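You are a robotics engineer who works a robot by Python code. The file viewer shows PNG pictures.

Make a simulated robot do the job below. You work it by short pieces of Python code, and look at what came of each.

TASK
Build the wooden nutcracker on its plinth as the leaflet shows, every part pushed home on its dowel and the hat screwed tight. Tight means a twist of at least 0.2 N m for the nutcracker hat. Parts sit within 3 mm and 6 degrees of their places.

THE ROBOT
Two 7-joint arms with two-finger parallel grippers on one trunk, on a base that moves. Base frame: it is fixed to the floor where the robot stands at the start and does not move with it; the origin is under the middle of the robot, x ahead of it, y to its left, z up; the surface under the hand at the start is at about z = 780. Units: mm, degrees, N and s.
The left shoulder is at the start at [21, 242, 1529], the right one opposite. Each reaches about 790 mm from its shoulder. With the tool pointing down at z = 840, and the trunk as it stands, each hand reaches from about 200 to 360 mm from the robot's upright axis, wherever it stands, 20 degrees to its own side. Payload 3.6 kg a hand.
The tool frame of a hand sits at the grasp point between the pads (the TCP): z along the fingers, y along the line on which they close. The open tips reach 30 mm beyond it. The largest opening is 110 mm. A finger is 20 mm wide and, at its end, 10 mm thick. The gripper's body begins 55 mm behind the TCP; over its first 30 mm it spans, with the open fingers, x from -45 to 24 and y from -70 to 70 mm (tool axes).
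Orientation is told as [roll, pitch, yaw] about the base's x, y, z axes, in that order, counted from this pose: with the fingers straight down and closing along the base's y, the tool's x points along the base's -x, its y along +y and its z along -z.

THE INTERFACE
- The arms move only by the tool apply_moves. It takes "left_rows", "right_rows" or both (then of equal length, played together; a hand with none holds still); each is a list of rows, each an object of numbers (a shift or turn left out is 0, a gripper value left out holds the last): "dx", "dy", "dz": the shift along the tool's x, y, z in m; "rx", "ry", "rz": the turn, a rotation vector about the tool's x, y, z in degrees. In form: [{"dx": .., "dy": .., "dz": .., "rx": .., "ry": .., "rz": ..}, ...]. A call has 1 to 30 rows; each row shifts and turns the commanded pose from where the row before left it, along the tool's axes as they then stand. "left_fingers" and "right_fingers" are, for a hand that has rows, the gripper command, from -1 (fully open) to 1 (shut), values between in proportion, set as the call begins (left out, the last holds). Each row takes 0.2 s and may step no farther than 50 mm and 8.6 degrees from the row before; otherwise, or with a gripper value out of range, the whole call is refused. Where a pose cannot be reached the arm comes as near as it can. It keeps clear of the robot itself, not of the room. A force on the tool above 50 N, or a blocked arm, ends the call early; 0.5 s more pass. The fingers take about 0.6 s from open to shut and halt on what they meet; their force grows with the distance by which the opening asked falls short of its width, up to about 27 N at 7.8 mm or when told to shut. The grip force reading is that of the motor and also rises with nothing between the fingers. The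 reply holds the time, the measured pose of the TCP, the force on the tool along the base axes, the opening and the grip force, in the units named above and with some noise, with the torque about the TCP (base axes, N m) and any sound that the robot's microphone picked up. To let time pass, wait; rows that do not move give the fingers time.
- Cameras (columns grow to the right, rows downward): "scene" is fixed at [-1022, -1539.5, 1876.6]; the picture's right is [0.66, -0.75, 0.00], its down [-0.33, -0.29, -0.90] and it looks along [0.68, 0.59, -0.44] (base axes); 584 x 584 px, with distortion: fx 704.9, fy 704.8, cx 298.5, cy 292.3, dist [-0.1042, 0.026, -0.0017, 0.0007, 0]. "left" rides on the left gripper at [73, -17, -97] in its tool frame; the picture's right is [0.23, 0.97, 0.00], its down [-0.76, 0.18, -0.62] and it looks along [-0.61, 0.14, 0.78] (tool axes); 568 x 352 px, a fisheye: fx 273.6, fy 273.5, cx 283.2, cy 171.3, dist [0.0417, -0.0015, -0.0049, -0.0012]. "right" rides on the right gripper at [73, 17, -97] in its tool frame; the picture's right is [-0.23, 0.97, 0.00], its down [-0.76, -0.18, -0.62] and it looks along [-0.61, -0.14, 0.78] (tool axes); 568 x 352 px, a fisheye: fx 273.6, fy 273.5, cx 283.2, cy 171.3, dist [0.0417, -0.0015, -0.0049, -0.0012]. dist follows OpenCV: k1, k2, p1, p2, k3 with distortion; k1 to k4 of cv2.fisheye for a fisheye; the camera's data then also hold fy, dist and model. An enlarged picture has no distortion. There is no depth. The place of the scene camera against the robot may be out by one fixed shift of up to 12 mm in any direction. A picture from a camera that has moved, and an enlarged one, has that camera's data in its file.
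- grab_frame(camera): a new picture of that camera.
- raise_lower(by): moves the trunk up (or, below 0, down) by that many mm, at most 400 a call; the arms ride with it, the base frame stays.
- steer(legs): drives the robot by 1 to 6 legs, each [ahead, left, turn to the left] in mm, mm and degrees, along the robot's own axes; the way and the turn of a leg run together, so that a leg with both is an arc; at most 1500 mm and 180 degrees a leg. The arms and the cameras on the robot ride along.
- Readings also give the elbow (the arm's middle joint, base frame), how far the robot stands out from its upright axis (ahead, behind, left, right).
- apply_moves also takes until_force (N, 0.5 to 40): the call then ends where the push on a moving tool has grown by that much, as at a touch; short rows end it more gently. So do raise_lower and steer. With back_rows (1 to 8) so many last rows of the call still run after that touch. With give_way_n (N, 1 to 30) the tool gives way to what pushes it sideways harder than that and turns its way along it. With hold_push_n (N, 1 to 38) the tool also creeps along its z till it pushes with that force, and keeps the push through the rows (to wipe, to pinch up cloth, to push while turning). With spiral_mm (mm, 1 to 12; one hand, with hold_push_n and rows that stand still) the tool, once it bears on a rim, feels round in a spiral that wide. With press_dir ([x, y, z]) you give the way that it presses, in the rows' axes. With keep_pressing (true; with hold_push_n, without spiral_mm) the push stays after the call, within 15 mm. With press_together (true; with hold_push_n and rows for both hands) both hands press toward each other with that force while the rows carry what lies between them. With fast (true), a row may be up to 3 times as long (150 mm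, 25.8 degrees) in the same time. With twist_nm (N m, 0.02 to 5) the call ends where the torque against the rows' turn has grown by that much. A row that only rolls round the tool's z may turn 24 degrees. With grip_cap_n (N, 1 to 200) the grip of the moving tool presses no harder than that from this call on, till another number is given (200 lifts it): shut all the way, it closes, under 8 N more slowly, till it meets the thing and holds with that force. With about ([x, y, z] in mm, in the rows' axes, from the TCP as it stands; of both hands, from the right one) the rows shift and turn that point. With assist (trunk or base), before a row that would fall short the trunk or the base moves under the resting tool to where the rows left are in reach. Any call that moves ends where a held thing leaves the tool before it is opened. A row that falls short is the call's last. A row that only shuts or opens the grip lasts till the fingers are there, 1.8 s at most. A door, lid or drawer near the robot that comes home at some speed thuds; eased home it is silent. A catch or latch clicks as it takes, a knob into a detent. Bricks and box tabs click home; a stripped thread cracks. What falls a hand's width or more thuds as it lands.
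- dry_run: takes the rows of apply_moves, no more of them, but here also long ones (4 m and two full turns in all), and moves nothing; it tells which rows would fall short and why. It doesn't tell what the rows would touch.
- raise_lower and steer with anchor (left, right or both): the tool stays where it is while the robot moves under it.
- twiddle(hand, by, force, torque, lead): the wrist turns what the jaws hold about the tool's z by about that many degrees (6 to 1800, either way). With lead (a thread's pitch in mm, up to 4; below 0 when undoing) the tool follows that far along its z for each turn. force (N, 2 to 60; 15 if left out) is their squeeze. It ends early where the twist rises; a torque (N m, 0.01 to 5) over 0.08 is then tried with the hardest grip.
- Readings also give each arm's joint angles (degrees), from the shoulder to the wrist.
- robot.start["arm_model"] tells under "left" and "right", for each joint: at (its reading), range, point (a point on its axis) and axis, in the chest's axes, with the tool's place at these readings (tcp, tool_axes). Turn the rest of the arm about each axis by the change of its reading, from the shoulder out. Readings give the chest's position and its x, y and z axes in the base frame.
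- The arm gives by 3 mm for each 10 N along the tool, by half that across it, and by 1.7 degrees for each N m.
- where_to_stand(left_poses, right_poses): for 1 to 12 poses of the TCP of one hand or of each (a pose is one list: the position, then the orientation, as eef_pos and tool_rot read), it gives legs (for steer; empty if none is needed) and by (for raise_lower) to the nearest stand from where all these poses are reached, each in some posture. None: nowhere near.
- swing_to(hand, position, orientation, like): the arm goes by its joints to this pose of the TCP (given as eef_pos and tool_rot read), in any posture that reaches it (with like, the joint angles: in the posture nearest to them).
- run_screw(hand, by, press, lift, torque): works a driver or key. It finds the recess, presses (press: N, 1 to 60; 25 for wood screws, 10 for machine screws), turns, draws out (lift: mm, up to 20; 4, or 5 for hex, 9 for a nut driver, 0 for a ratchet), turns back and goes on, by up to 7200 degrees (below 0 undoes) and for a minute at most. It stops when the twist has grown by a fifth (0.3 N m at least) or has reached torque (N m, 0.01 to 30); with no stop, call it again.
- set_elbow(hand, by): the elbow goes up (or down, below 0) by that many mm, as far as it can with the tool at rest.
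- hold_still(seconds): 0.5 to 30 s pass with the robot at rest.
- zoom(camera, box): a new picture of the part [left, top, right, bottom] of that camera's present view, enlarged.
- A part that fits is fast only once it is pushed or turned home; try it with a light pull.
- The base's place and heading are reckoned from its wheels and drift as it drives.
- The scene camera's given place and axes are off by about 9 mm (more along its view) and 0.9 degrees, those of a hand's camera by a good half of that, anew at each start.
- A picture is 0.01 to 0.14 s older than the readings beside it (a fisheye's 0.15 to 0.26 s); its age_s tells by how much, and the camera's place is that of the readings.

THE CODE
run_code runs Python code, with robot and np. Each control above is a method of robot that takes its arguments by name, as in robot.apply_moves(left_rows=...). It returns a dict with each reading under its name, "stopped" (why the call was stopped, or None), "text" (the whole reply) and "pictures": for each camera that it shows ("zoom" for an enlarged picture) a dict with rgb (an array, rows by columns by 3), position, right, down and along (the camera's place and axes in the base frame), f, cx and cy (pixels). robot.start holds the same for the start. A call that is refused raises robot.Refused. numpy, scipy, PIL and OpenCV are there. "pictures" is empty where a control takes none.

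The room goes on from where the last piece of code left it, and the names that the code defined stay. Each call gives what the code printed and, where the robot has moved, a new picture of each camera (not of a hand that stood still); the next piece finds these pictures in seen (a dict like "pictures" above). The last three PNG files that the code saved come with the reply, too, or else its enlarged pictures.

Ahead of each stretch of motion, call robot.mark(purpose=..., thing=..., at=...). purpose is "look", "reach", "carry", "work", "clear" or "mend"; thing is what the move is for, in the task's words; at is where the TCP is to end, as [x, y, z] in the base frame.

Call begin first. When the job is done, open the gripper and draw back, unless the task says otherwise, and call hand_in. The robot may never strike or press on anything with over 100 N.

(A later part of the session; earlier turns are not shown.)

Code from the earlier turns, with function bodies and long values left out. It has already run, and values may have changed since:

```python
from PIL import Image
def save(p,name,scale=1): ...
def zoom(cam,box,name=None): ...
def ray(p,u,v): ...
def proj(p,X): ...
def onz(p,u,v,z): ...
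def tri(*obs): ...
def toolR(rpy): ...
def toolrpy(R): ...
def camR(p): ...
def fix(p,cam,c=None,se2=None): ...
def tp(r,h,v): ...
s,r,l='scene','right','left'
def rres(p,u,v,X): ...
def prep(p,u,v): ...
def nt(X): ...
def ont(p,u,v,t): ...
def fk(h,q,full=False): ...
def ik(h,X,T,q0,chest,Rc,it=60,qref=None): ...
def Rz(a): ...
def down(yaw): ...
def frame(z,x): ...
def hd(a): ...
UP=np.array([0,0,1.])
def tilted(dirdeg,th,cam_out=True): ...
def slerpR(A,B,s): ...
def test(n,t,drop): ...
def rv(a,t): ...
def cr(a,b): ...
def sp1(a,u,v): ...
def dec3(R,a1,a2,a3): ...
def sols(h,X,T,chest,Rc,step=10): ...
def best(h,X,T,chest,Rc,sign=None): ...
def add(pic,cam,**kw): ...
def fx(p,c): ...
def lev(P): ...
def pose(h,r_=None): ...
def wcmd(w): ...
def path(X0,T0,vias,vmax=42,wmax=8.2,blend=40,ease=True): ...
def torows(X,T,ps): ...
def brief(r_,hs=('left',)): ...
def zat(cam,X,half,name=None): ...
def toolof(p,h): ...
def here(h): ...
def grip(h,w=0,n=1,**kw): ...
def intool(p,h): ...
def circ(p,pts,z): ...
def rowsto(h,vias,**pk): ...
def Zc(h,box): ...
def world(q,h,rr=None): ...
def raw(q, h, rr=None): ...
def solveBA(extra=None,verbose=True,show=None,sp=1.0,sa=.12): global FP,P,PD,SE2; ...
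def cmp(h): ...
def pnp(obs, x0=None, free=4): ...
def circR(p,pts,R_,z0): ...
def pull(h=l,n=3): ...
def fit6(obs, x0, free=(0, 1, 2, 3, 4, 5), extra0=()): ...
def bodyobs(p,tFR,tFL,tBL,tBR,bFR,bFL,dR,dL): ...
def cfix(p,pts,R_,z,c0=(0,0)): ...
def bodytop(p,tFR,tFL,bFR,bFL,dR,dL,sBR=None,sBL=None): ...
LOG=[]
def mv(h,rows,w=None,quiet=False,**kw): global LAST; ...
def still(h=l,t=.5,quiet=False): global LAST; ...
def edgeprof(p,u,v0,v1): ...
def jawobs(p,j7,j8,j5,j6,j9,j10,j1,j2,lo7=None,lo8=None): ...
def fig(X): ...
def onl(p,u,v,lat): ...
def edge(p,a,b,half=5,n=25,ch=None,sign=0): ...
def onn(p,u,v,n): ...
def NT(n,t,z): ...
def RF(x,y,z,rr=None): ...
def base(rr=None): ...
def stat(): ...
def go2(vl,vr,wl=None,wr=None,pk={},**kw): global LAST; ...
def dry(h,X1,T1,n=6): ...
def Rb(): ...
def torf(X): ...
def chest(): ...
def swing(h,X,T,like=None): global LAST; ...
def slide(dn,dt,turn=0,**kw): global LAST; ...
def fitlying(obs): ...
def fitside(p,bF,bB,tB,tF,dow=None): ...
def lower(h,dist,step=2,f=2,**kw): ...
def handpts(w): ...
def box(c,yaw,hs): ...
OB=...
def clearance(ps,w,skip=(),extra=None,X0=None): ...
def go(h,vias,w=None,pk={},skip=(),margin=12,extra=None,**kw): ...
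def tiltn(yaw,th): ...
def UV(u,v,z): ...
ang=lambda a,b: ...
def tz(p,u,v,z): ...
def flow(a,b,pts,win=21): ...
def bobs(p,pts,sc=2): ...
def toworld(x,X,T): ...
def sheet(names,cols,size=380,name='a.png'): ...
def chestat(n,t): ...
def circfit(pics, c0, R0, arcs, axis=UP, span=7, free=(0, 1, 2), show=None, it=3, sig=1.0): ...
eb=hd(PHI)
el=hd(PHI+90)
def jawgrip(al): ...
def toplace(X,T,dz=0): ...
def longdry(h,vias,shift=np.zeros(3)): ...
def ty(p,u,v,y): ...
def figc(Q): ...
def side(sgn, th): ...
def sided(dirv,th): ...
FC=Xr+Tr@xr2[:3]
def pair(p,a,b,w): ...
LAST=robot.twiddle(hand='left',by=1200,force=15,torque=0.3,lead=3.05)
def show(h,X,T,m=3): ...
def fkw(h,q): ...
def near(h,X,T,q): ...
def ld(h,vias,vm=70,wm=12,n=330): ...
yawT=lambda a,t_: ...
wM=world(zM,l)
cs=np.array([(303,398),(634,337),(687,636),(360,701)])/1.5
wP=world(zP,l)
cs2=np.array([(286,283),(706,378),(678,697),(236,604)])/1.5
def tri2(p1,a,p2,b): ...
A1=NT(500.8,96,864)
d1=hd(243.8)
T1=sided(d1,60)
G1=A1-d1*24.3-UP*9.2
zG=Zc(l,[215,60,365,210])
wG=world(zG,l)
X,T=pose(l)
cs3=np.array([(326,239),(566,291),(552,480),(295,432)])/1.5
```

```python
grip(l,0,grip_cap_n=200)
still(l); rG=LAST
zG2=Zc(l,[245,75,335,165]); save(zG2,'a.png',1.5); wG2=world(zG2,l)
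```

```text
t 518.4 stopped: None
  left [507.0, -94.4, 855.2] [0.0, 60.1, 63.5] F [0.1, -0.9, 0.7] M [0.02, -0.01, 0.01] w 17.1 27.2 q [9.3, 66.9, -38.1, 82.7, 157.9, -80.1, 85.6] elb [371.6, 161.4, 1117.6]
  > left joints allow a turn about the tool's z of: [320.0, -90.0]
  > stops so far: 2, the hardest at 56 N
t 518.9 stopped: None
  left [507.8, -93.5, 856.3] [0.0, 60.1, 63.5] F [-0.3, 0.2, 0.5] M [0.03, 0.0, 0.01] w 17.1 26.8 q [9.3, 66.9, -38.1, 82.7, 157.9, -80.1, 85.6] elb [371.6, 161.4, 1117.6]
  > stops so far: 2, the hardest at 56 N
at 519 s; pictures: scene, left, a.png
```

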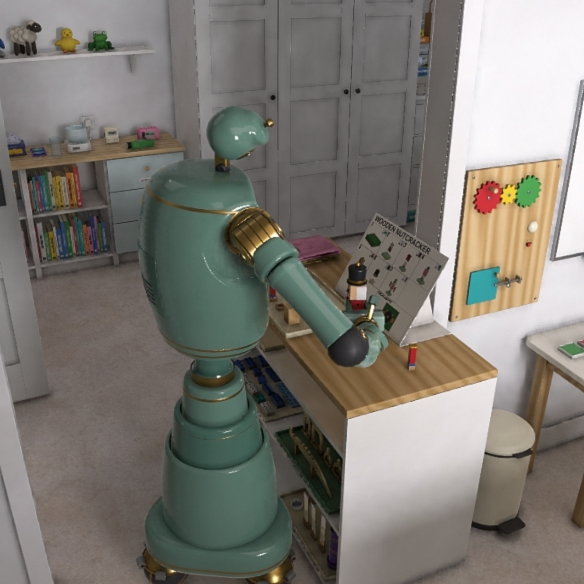

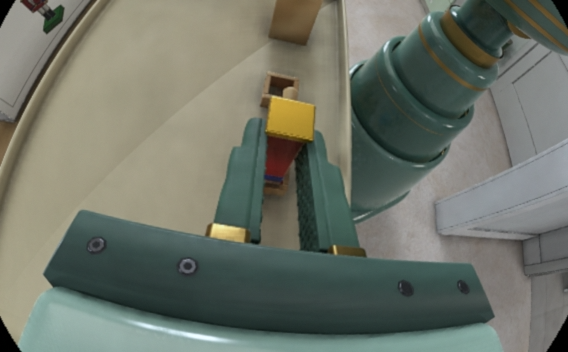

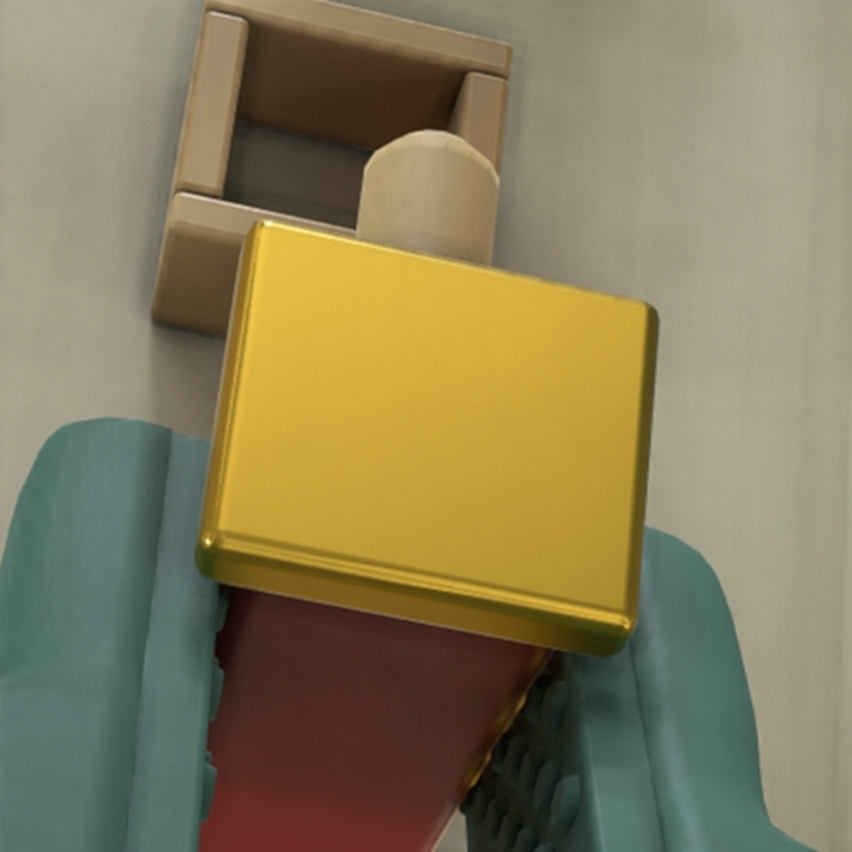

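```python
dt_=np.array([.5,0,.866]); ut_=np.array([.866,0,-.5])
Et=np.array([19.84,-0.05,16.26])+dt_*.8
toy=np.array([Et+dt_*a+np.array([0,b,0])-ut_*c for a in (-10,10) for b in (-10,10) for c in (0,40,78)]+[Et+dt_*25.5-ut_*11])
Ti=side(1,60)
H1=FC+el*29.65+UP*942.6
tipT=Et+dt_*25.5-ut_*11
S1=H1+el*14-Ti@tipT
X,T=pose(l)
OB.pop('arm1',None)
robot.mark(purpose='carry',thing='nutcracker arm',at=[float(v) for v in S1-el*29])
go(l,[(X+UP*50,T,22),(S1+el*70,Ti,50),(S1,Ti)],extra=toy,skip=('tray',),margin=8,pk=dict(vmax=36))
still((l,r)); rS=LAST
save(robot.grab_frame(camera='left')['pictures']['left'],'l.png',1.6)
```

```text
near {'top': 12, 'front': 32, 'figure': 13}
t 522.0 stopped: None
  left [489.2, -438.9, 942.1] [0.1, 59.9, 45.7] F [-0.2, -0.4, 0.0] M [-0.01, 0.02, 0.02] w 17.1 27.1 q [49.5, 25.2, -56.0, 77.3, 131.5, -85.2, 125.3] elb [466.1, -65.9, 1058.2]
  > left joints allow a turn about the tool's z of: [330.0, -70.0]
  > stops so far: 2, the hardest at 56 N
t 522.5 stopped: None
  left [489.2, -438.8, 942.1] [0.2, 59.9, 45.7] F [-0.4, 0.5, 0.1] M [0.02, 0.02, 0.01] w 17.1 27.2 q [49.5, 25.2, -56.0, 77.3, 131.5, -85.2, 125.2] elb [466.1, -65.9, 1058.2]
  right [395.0, -532.5, 939.1] [-132.0, 89.7, 93.2] F [-0.9, 0.8, 0.5] M [-0.05, 0.04, 0.04] w 39.8 27.1 q [36.1, 50.4, -73.9, 99.2, -1.0, 34.5, -152.8] elb [19.0, -761.4, 1070.9]
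  > stops so far: 2, the hardest at 56 N
at 523 s; pictures: scene, left, l.png
```

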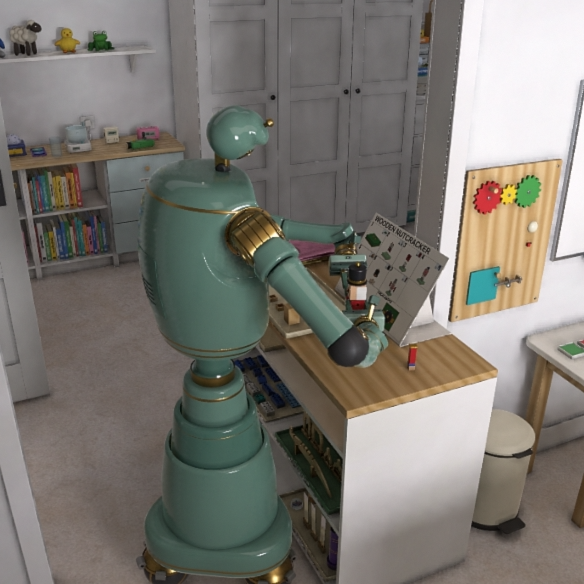

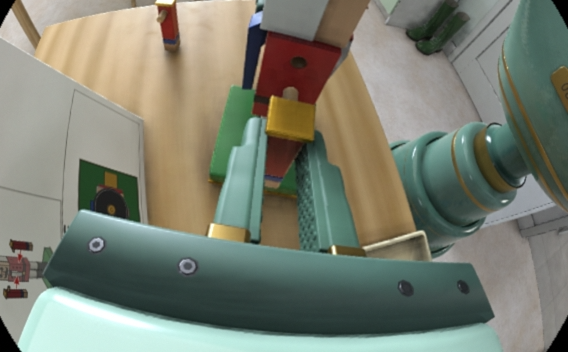

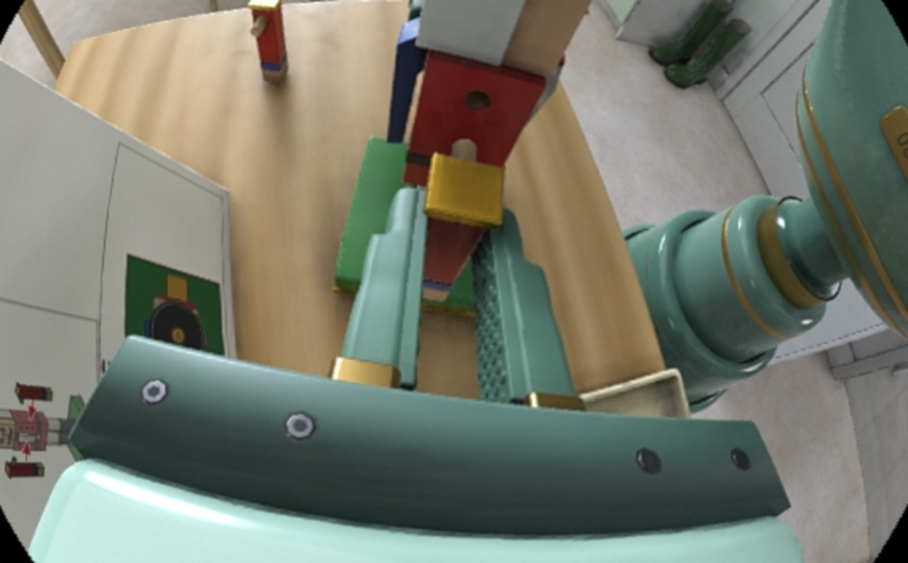

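```python
zS=Zc(l,[240,20,355,135]); save(zS,'a.png',2); wS=world(zS,l)
zS2=Zc(l,[245,75,335,165]); save(zS2,'b.png',1.5)
zr=Zc(r,[210,80,350,240]); save(zr,'c.png',1.5); wr_=world(zr,r)
```

```text
at 523 s; pictures: a.png, b.png, c.png
```

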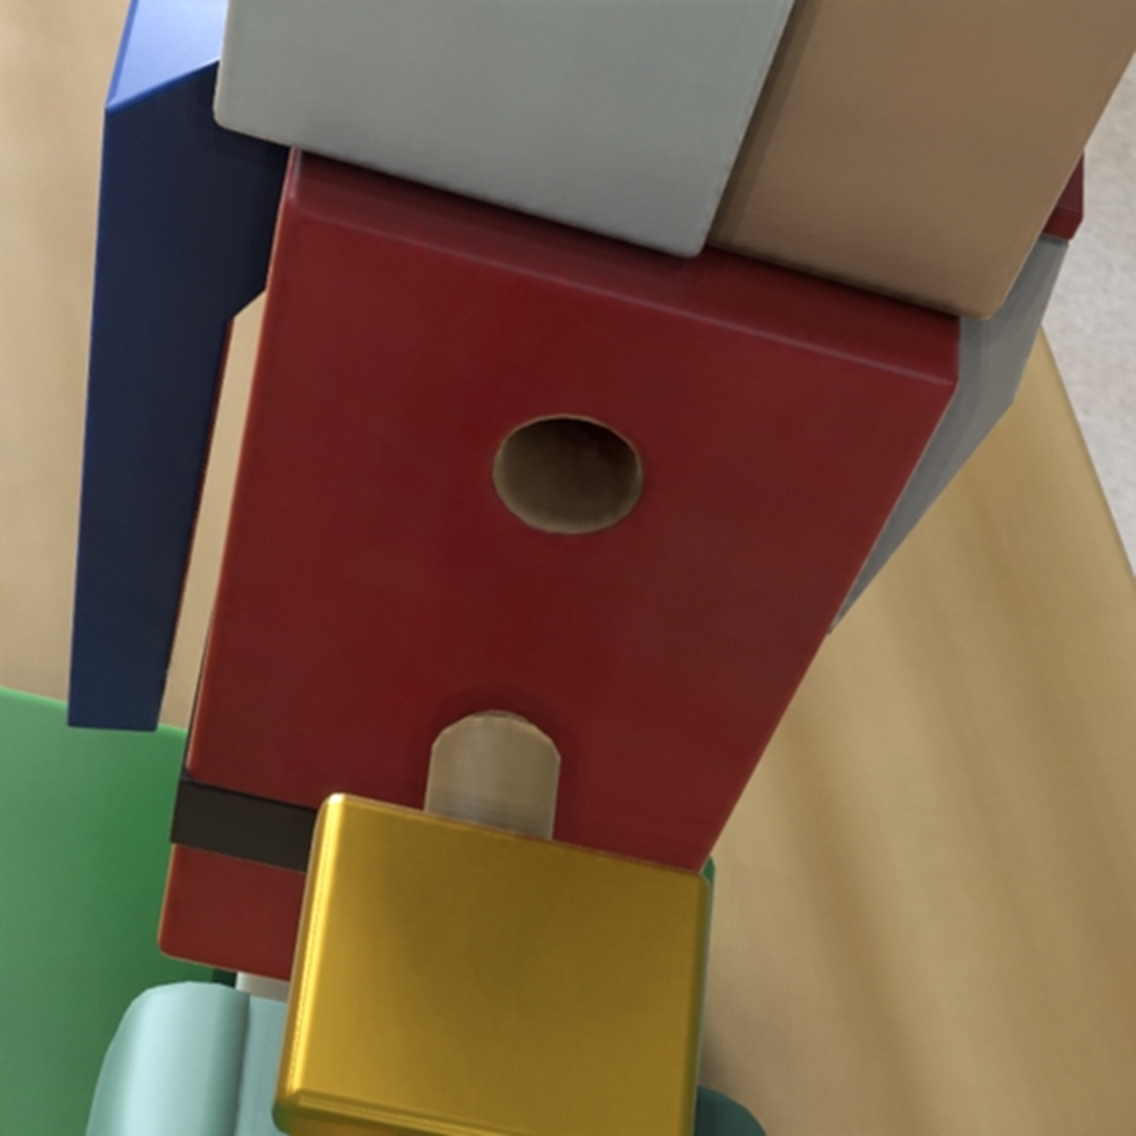

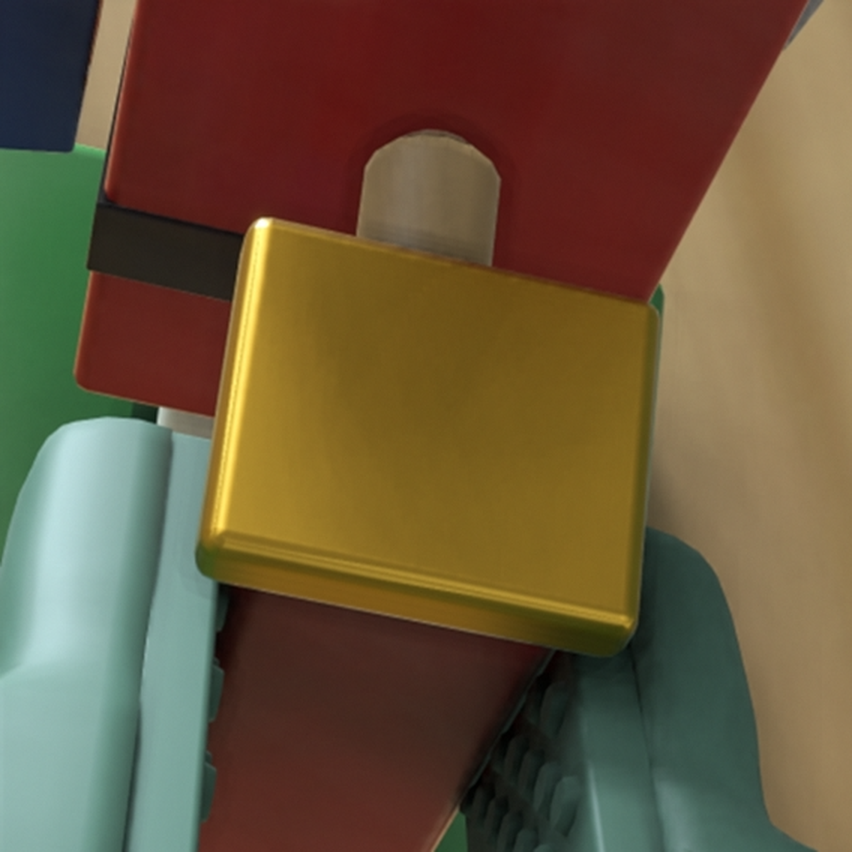

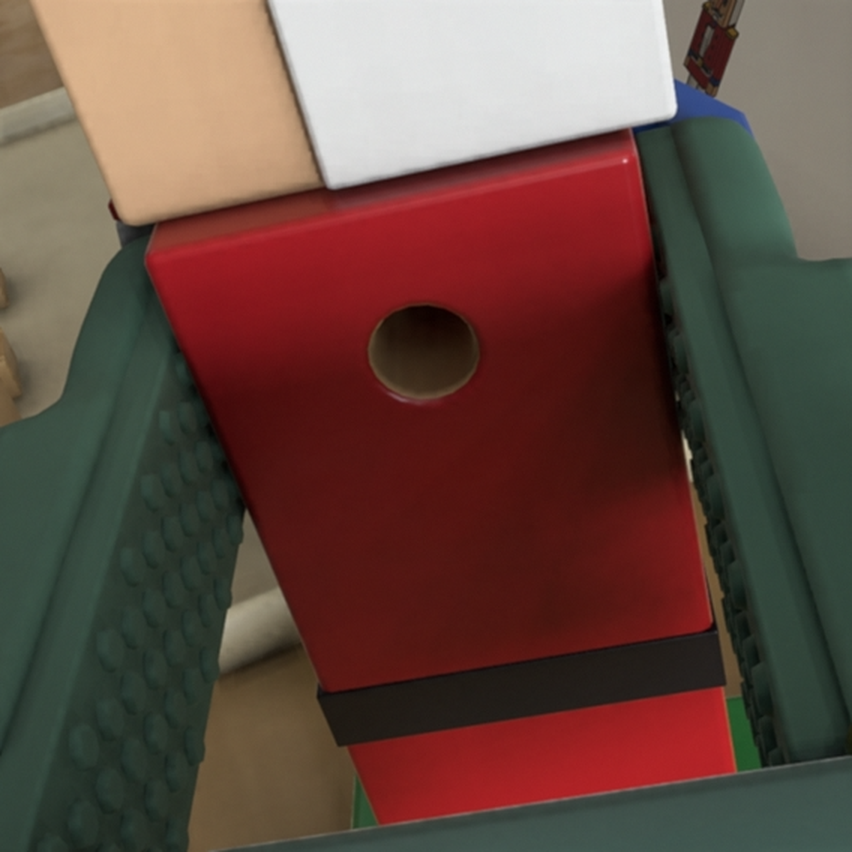

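```python
X,T=pose(l)
def onel(p,u,v,a):
    o,d=ray(p,u,v); return o+d*(a-(o-FC)@el)/(d@el)
for a in (27,29,31,33):
    A_,B_,C_=onel(wS,142,98,a),onel(wS,479,191.5,a),onel(wS,79,476,a)
    hs=np.array([figc(onel(wS,u/2,v/2,a)) for u,v in ((493,468),(644,478),(570,414),(568,534))])
    print(a,figc(A_),figc(B_),figc(C_),'w',np.linalg.norm(A_-B_).round(2),'h',np.linalg.norm(A_-C_).round(2),'hole',hs.mean(0),np.linalg.norm(hs[0]-hs[1]).round(2),np.linalg.norm(hs[2]-hs[3]).round(2))
for a in (-28,-29.65,-31):
    A_,B_=onel(wr_,146/1.5,259/1.5,a),onel(wr_,637/1.5,155/1.5,a)
    hs=np.array([figc(onel(wr_,u/1.5,v/1.5,a)) for u,v in ((368,354),(480,350),(424,304),(424,400))])
    print(a,figc(A_),figc(B_),'w',np.linalg.norm(A_-B_).round(2),'hole',hs.mean(0),np.linalg.norm(hs[0]-hs[1]).round(2),np.linalg.norm(hs[2]-hs[3]).round(2))
cs4=np.array([(252,217),(662,305),(636,630),(201,541)])/1.5
EW,ED=10.62,9.5
obs=[(zS2,u,v,Q) for (u,v),Q in zip(cs4,[dt_*ED+[0,-EW,0],dt_*ED+[0,EW,0],-dt_*ED+[0,EW,0],-dt_*ED+[0,-EW,0]])]
xe=fit6(obs,np.r_[Et,0,0,0],free=(0,1,2))
print(figc(X+T@xe[:3]))
```

```text
27 [ 20.81  27.   956.97] [-18.86  27.   956.61] [ 20.29  27.   880.69] w 39.68 h 76.29 hole [  0.73  27.   942.81] 9.36 9.64
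29 [ 20.78  29.   958.68] [-18.18  29.   958.33] [ 20.27  29.   883.78] w 38.96 h 74.91 hole [  1.06  29.   944.78] 9.19 9.47
31 [ 20.75  31.   960.39] [-17.49  31.   960.05] [ 20.25  31.   886.87] w 38.24 h 73.53 hole [  1.39  31.   946.74] 9.02 9.29
33 [ 20.71  33.   962.1 ] [-16.81  33.   961.76] [ 20.22  33.   889.96] w 37.52 h 72.14 hole [  1.73  33.   948.71] 8.85 9.12
-28 [-19.38 -28.   956.26] [ 20.64 -28.   956.05] w 40.02 hole [  0.4  -28.   942.44] 9.52 9.59
-29.65 [-18.78 -29.65 957.03] [ 20.58 -29.65 956.83] w 39.36 hole [  0.68 -29.65 943.44] 9.36 9.43
-31 [-18.29 -31.   957.67] [ 20.53 -31.   957.47] w 38.82 hole [  0.9  -31.   944.27] 9.23 9.3
pose [19.73 -0.37 17.64  0.    0.    0.  ] extra [] res [0.2 0.1 0.1 0.1]
[  2.03  69.4  950.32]
at 523 s; pictures: none, as the robot has not moved
```

```python
from PIL import ImageDraw
def overlay(p,curves,name,sc=1.5,crop=None):
    im=Image.fromarray(p['rgb']).resize((int(p['rgb'].shape[1]*sc),int(p['rgb'].shape[0]*sc)),Image.LANCZOS); dr=ImageDraw.Draw(im)
    for c,col in curves:
        uv=(proj(p,c)+.5)*sc-.5; dr.line([tuple(x) for x in uv],fill=col,width=1)
    if crop: im=im.crop(crop); im=im.resize((im.width*2,im.height*2),Image.LANCZOS)
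    im.save(name)
def ring(c,a,b,R): return np.array([c+R*(a*np.cos(x)+b*np.sin(x)) for x in np.linspace(0,2*np.pi,49)])
def dowel(E,d,u,h,L,R=3.95):
    y=np.cross(u,d); c=E-u*h
    return [(ring(c+d*(L-1.5),u,y,R),'cyan'),(ring(c+d*L,u,y,R-1.3),'lime'),(np.array([E+d*ED+y*EW,E+d*ED-y*EW,E-d*ED-y*EW,E-d*ED+y*EW,E+d*ED+y*EW]),'blue')]
cM=np.array([tz(wM,u,v,865) for u,v in cs]).mean(0)
overlay(wM,dowel(cM,hd(243.6),UP,11,25.3),'a.png',1.5,(280,80,700,480))
overlay(zS2,dowel(xe[:3],dt_,ut_,11,25.3),'b.png',1.5,(230,80,680,400))
```

```text
at 523 s; pictures: a.png, b.png
```

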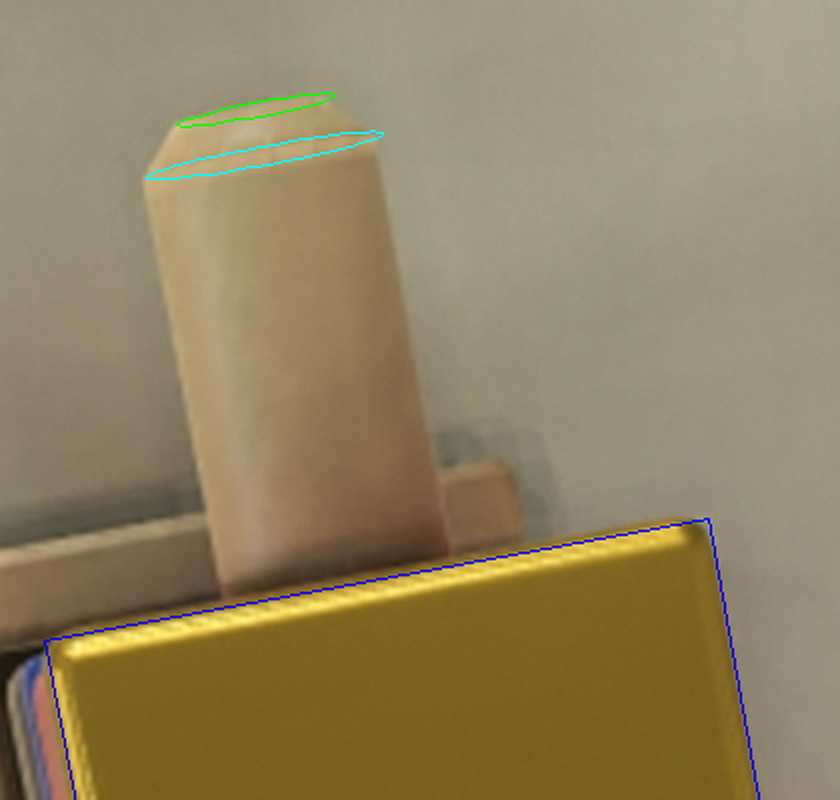

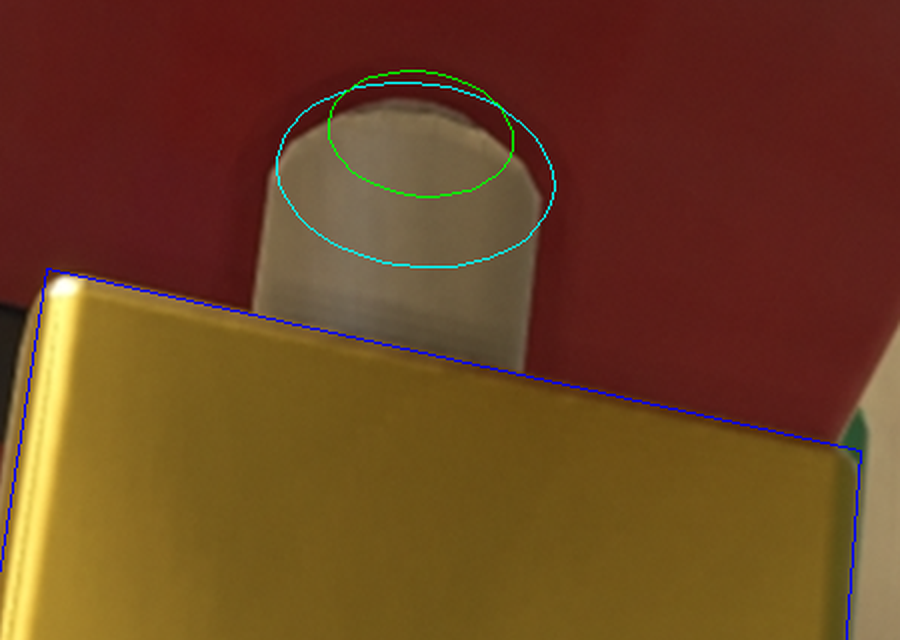

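```python
Et=xe[:3].copy(); tipT=Et+dt_*25-ut_*11.8+np.array([0,-.25,0])
X,T=pose(l); print('tip',figc(X+T@tipT))
H1=FC+eb*.8+el*27.3+UP*943.1
Ti=side(1,60)
robot.mark(purpose='carry',thing='nutcracker arm',at=[float(v) for v in H1-Ti@tipT-el*15])
tgt=H1+el*2.5-Ti@tipT
mv(l,torows(X,T,path(X,T,[(tgt,Ti)],vmax=5)),until_force=3)
still(l); X,T=pose(l); print('tip',figc(X+T@tipT))
zS=Zc(l,[250,50,340,140]); wS=world(zS,l)
overlay(zS,[(ring(tipT-dt_*1.5,ut_,np.array([0,1,0]),3.95),'cyan')],'a.png',2)
```

```text
tip [  2.45  44.42 938.48]
t 523.8 stopped: None
  left [476.6, -448.9, 944.8] [0.4, 59.8, 45.2] F [0.6, 0.7, -0.4] M [0.05, -0.04, -0.03] w 17.1 27.0 q [49.8, 24.1, -56.8, 78.4, 130.4, -84.2, 126.6] elb [462.1, -76.5, 1056.1]
  > left joints allow a turn about the tool's z of: [320.0, -70.0]
  > stops so far: 2, the hardest at 56 N
t 524.3 stopped: None
  left [476.7, -449.1, 945.2] [0.2, 59.9, 45.4] F [0.0, 0.3, -0.5] M [0.0, -0.03, -0.01] w 17.1 26.9 q [49.9, 24.1, -56.8, 78.4, 130.4, -84.2, 126.7] elb [464.9, -76.5, 1057.9]
  > stops so far: 2, the hardest at 56 N
tip [  0.6   28.3  941.58]
at 524 s; pictures: scene, right, left, a.png
```

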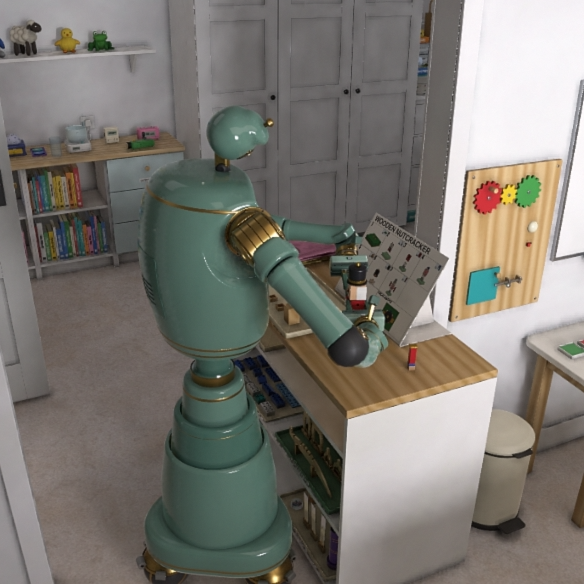

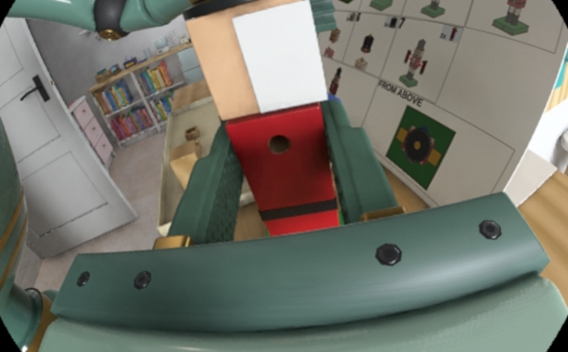

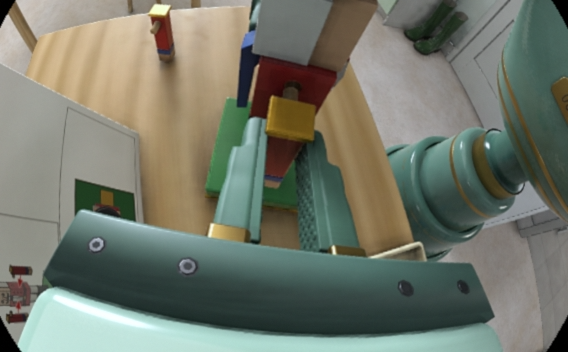

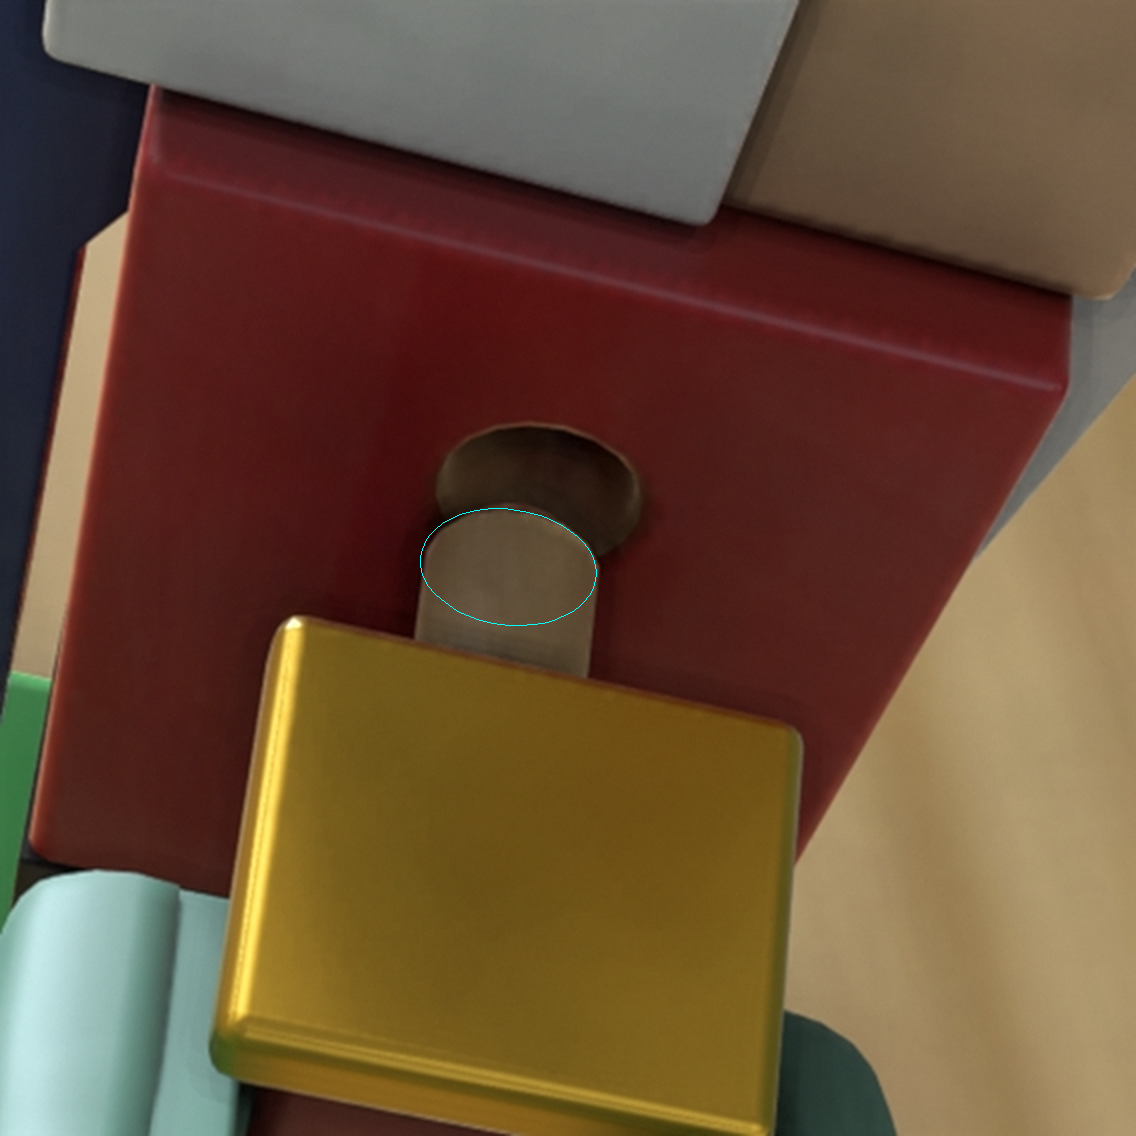

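```python
X,T=pose(l); print('tip',figc(X+T@tipT))
for a in (25,26,27,28):
    A_,B_=onel(wS,139/2,164/2,a),onel(wS,1068/2,389/2,a)
    hs=np.array([figc(onel(wS,u/2,v/2,a)) for u,v in ((436,486),(641,500))]); ht=figc(onel(wS,538/2,423/2,a))
    print(a,figc(A_),figc(B_),'w',np.linalg.norm(A_-B_).round(2),'hole',hs.mean(0),np.linalg.norm(hs[0]-hs[1]).round(2),'top',ht,ht[2]-4.7)
```

```text
tip [  0.6   28.3  941.58]
25 [ 19.66  25.   954.82] [-20.17  25.   955.07] w 39.83 hole [ -0.42  25.   941.2 ] 9.35 top [  0.68  25.   945.61] 940.9148747164331
26 [ 19.64  26.   955.85] [-19.78  26.   956.1 ] w 39.42 hole [ -0.23  26.   942.38] 9.25 top [  0.86  26.   946.75] 942.0465845228605
27 [ 19.62  27.   956.89] [-19.38  27.   957.14] w 39.0 hole [ -0.04  27.   943.56] 9.15 top [  1.03  27.   947.88] 943.1782943292877
28 [ 19.6   28.   957.93] [-18.99  28.   958.17] w 38.59 hole [  0.15  28.   944.74] 9.06 top [  1.21  28.   949.01] 944.310004135715
at 524 s; pictures: none, as the robot has not moved
```

```python
def shift(h,vs,**kw):
    X,T=pose(h); rows=[]
    for v in vs:
        d=T.T@np.array(v,float)/1000; rows.append(dict(dx=float(d[0]),dy=float(d[1]),dz=float(d[2])))
    return mv(h,rows,**kw)
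def ff(h): 
    F=np.array(LAST[h+'_ft_force']); return np.array([F@eb,F@el,F[2]]).round(1)
robot.mark(purpose='work',thing='nutcracker arm',at=[float(v) for v in X-el*18.5])
shift(l,[-eb*.9+UP*.4-el*.5]+[-el*1.2]*5+[-el*2]*7,until_force=4)
still((l,r)); X,T=pose(l); print('tip',figc(X+T@tipT),ff(l),ff(r))
zS=Zc(l,[250,70,340,160]); wS=world(zS,l); save(zS,'a.png',2)
```

```text
t 525.8 stopped: stopped in row 5 (left hand): the force on the tool changed by as much as was asked; the commanded pose now lies on the row's line, as far along as the tool got
  left [476.7, -448.8, 946.8] [0.3, 60.0, 45.2] F [-0.3, 0.5, 0.4] M [-0.04, 0.08, -0.03] w 17.1 27.2 q [49.8, 24.2, -56.7, 78.6, 130.5, -84.2, 126.7] elb [465.4, -72.1, 1060.1]
  > left joints allow a turn about the tool's z of: [330.0, -70.0]
  > stops so far: 2, the hardest at 56 N
  > stopped in row 5 (left hand): the force on the tool changed by as much as was asked; the commanded pose now lies on the row's line, as far along as the tool got
t 526.3 stopped: None
  left [477.3, -447.2, 947.4] [0.3, 59.9, 45.1] F [-0.6, -0.4, -1.1] M [-0.04, 0.01, 0.0] w 17.1 27.1 q [49.7, 24.3, -56.8, 78.8, 130.2, -84.0, 126.7] elb [465.4, -72.1, 1060.1]
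  right [394.3, -533.2, 938.9] [-140.3, 89.6, 84.9] F [0.0, 0.7, 2.4] M [0.0, 0.01, 0.05] w 39.8 27.2 q [36.0, 50.5, -73.8, 99.0, -1.0, 34.8, -152.9] elb [19.0, -761.4, 1070.9]
  > stops so far: 2, the hardest at 56 N
tip [ -0.66  30.07 943.78] [-0.1 -0.7 -1.1] [-0.5  0.5  2.4]
at 526 s; pictures: scene, right, a.png
```

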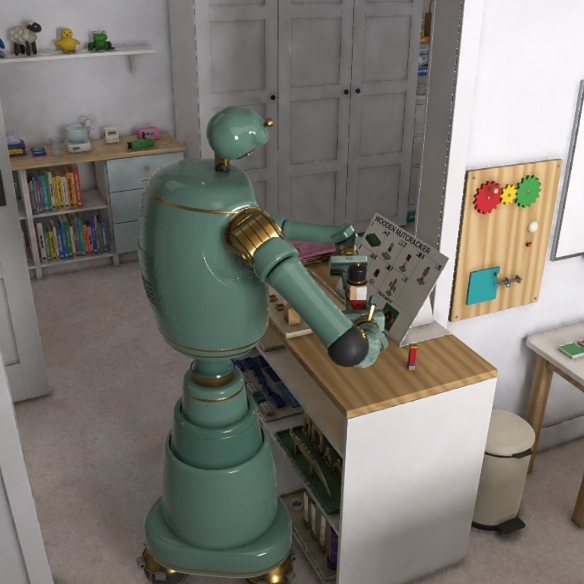

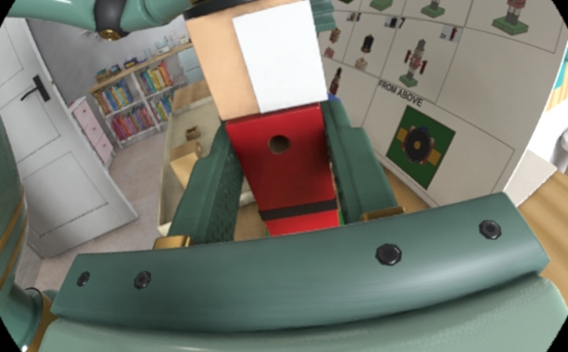

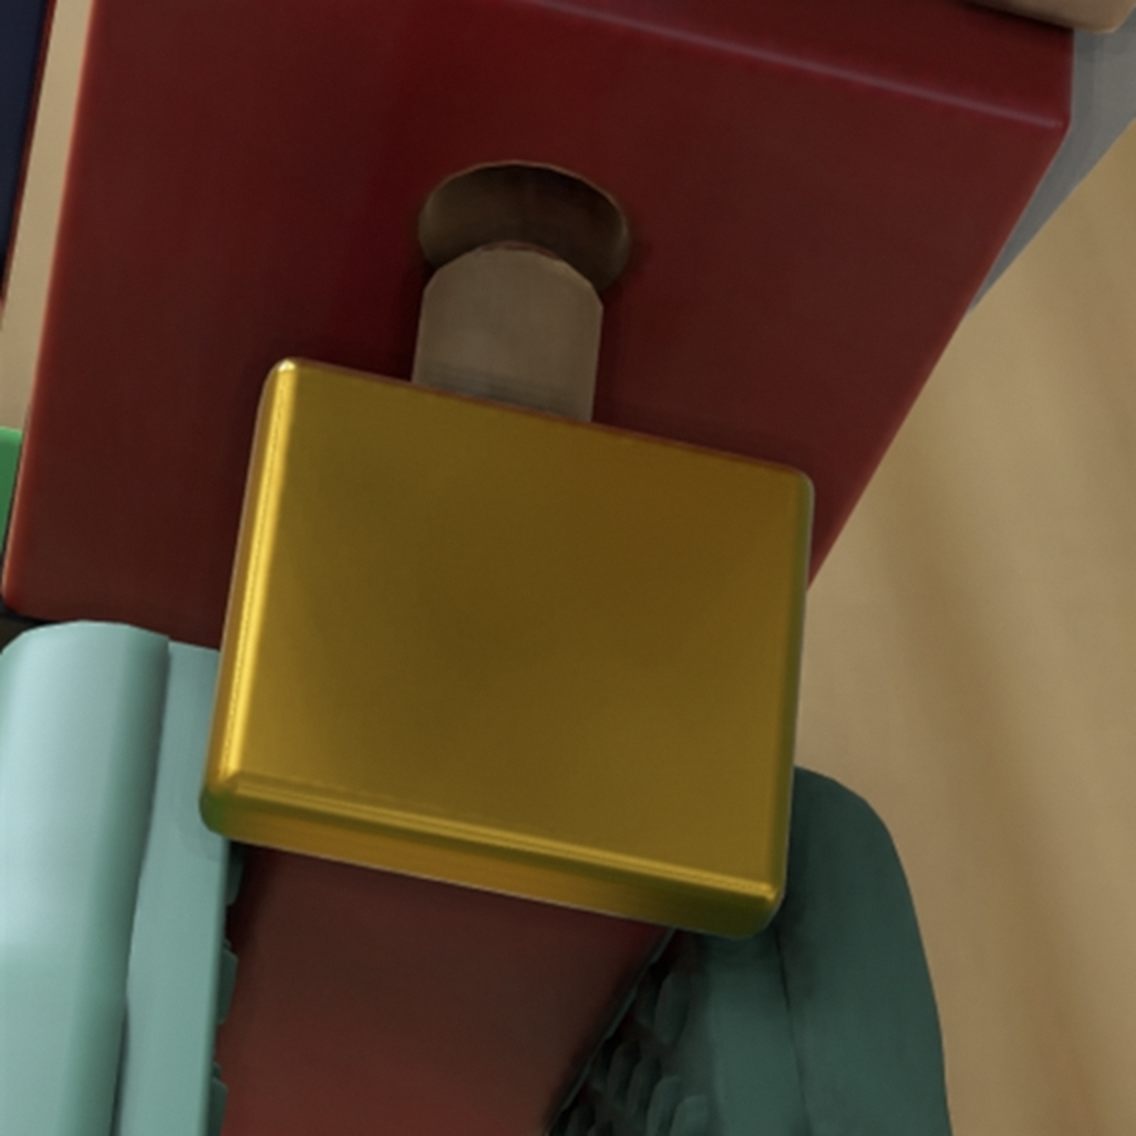

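```python
for q in ([49.5,25.2,-56.0,77.3,131.5,-85.2,125.2],[49.9,24.1,-56.8,78.4,130.4,-84.2,126.7],[49.8,24.2,-56.7,78.6,130.5,-84.2,126.7],[49.7,24.3,-56.8,78.8,130.2,-84.0,126.7]):
    a=fkw(l,q); print(figc(a[0]+a[1]@tipT))
zS=Zc(l,[245,48,345,148]); wS=world(zS,l); save(zS,'a.png',2)
print(LOG[-2])
```

```text
[  1.39  43.81 939.11]
[  0.81  28.82 943.58]
[  0.19  28.83 944.35]
[ -0.5   28.8  942.99]
time: 525.8
left_eef_pos: [476.7, -448.8, 946.8]
left_tool_rot: [0.3, 60.0, 45.2]
left_ft_force: [-0.3, 0.5, 0.4]
left_ft_torque: [-0.04, 0.08, -0.03]
left_grip_width: 17.1
left_finger_force: 27.2
left_joint angles: [49.8, 24.2, -56.7, 78.6, 130.5, -84.2, 126.7]
left_elbow: [465.4, -72.1, 1060.1]
right_eef_pos: [394.3, -533.2, 938.9]
right_tool_rot: [-132.0, 89.7, 93.3]
right_ft_force: [-0.5, 0.2, 1.4]
right_ft_torque: [-0.02, 0.02, 0.03]
right_grip_width: 39.8
right_finger_force: 27.1
right_joint angles: [36.0, 50.5, -73.9, 99.1, -1.0, 34.8, -152.8]
right_elbow: [19.0, -761.4, 1070.9]
left joints allow a turn about the tool's z of: [330.0, -70.0]
trunk travel left (down, up): [-372.0, 391.0]
robot x, y, heading: [68.9, -268.8, -25.8]
stands out: [563.0, 288.0, 426.0, 537.0]
chest position: [98.1, -283.4, 1259.2]
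chest axes: [[0.8964, -0.4338, -0.0908], [0.4356, 0.9002, -0.0001], [0.0817, -0.0395, 0.9959]]
stops so far: 2, the hardest at 56 N
stopped in row 5 (left hand): the force on the tool changed by as much as was asked; the commanded pose now lies on the row's line, as far along as the tool got
at 526 s; pictures: a.png
```

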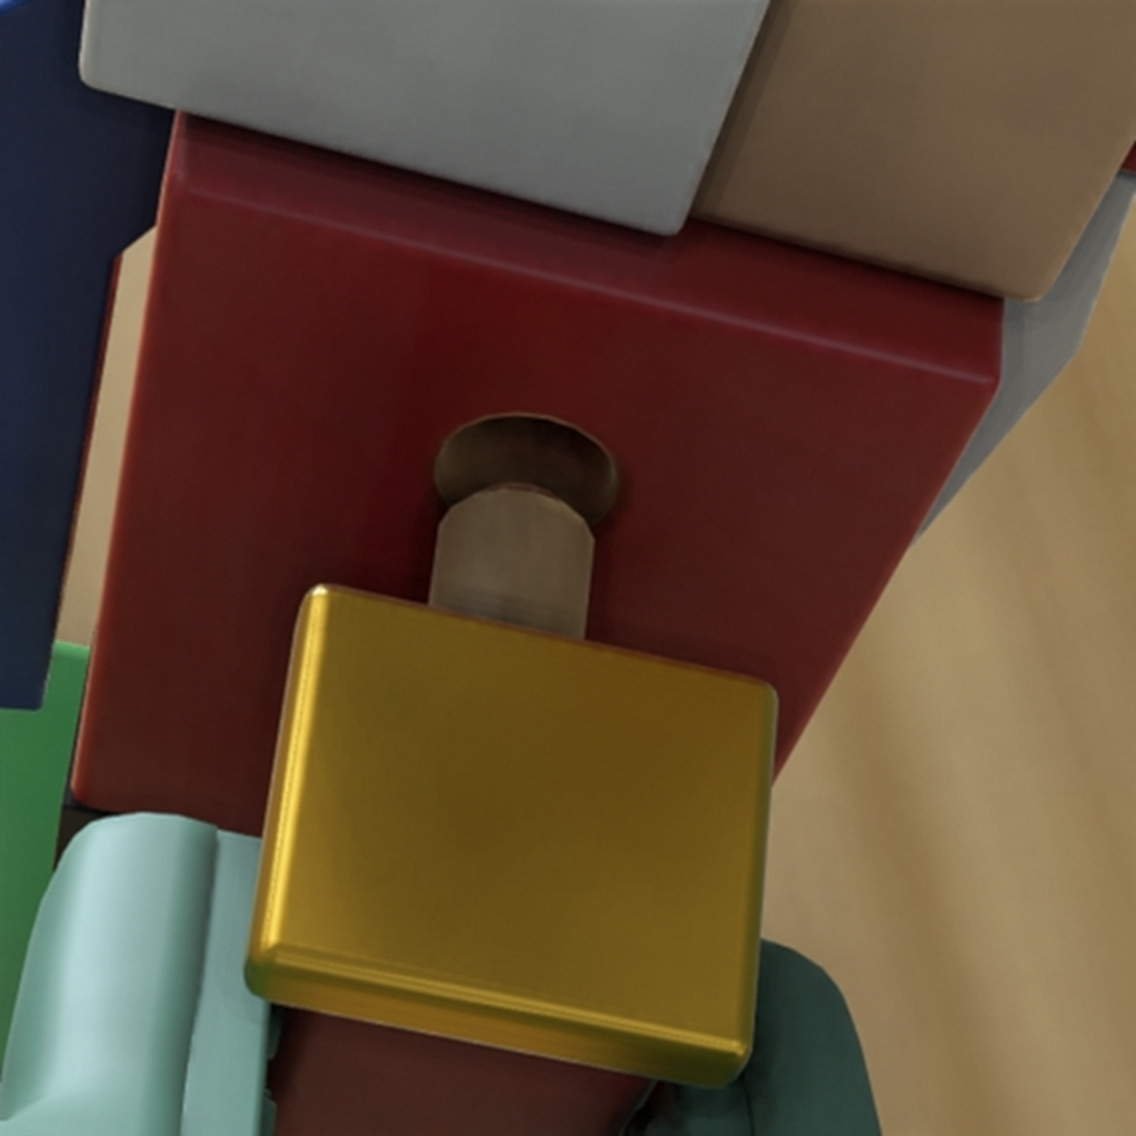

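```python
X,T=pose(l)
uv=proj(zS,tipT)[0]; print(uv*2)
for a in (26,27,28):
    A_,B_=onel(wS,164/2,179/2,a),onel(wS,1001/2,383/2,a)
    hs=np.array([figc(onel(wS,u/2,v/2,a)) for u,v in ((433,463),(619,481))]); ht=figc(onel(wS,527/2,412/2,a)); D_=np.linalg.norm(hs[0]-hs[1])
    print(a,'w',np.linalg.norm(A_-B_).round(2),'hole',hs.mean(0),D_.round(2),ht[2]-D_/2,'top edge',(A_[2]+B_[2])/2,'tip',[figc(onel(wS,*uv,a+g)) for g in (0,1)])
overlay(zS,[(ring(tipT-dt_*1.5,ut_,np.array([0,1,0]),3.95),'cyan'),(ring(tipT,ut_,np.array([0,1,0]),2.65),'lime')],'a.png',2,(350,350,700,700))
```

```text
[515.49 516.54]
26 w 40.33 hole [ -1.14  26.   942.34] 9.51 941.8599589790463 top edge 955.9442336279212 tip [array([ -1.43,  26.  , 938.83]), array([ -1.24,  27.  , 940.05])]
27 w 39.91 hole [ -0.96  27.   943.52] 9.41 943.0454278272983 top edge 956.984239484234 tip [array([ -1.24,  27.  , 940.05]), array([ -1.05,  28.  , 941.26])]
28 w 39.49 hole [ -0.77  28.   944.7 ] 9.31 944.2308966755503 top edge 958.0242453405467 tip [array([ -1.05,  28.  , 941.26]), array([ -0.86,  29.  , 942.48])]
at 526 s; pictures: a.png
```

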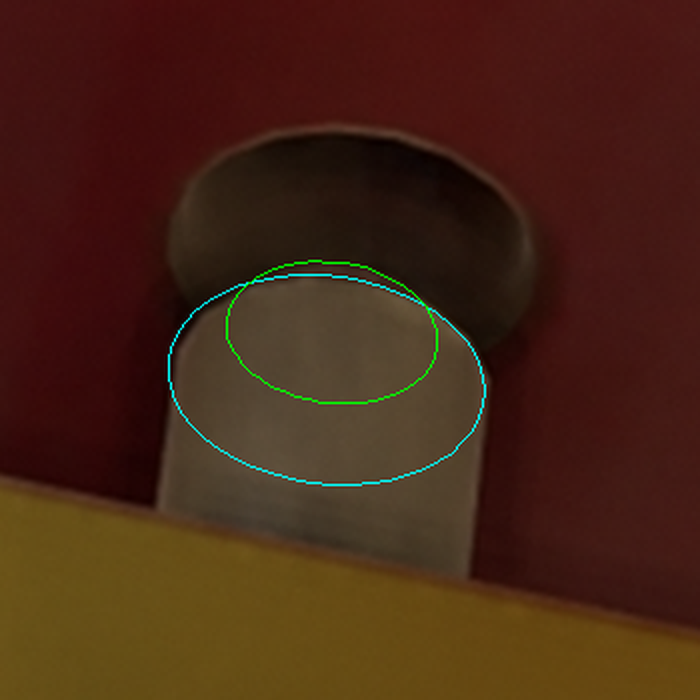

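```python
shift(l,[el*.7+UP*1.2,UP*1.4+eb*.2]+[-el*1.2]*5+[-el*2]*6,until_force=4)
print(ff(l),ff(r))
still((l,r)); X,T=pose(l); print('tip',figc(X+T@tipT),ff(l),ff(r))
zS=Zc(l,[245,60,345,160]); wS=world(zS,l); save(zS,'a.png',2)
```

```text
t 529.7 stopped: stopped in row 13 (left hand): the force on the tool changed by as much as was asked; the commanded pose now lies on the row's line, as far along as the tool got
  left [464.9, -460.1, 948.9] [0.3, 59.9, 45.1] F [0.3, 0.8, 0.4] M [0.01, 0.03, 0.03] w 17.1 26.9 q [49.9, 22.9, -57.6, 79.6, 128.6, -82.4, 128.0] elb [462.3, -83.5, 1056.8]
  > left joints allow a turn about the tool's z of: [320.0, -70.0]
  > stops so far: 2, the hardest at 56 N
  > stopped in row 13 (left hand): the force on the tool changed by as much as was asked; the commanded pose now lies on the row's line, as far along as the tool got
[-0.4  0.8  0.4] [-0.8  0.4  1.3]
t 530.2 stopped: None
  left [464.9, -460.1, 948.9] [0.2, 59.9, 45.1] F [0.6, 0.6, 0.3] M [-0.02, 0.02, -0.02] w 17.1 27.2 q [49.9, 22.9, -57.6, 79.6, 128.6, -82.3, 128.0] elb [462.3, -83.5, 1056.8]
  right [394.3, -533.3, 938.9] [-142.8, 89.6, 82.4] F [-1.5, 0.2, 1.8] M [0.04, 0.01, -0.01] w 39.8 26.8 q [36.0, 50.5, -73.8, 99.0, -1.0, 34.9, -152.9] elb [19.0, -761.4, 1070.9]
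  > stops so far: 2, the hardest at 56 N
tip [ -0.26  12.18 945.28] [0.  0.8 0.3] [-1.2 -0.9  1.8]
at 530 s; pictures: scene, left, a.png
```

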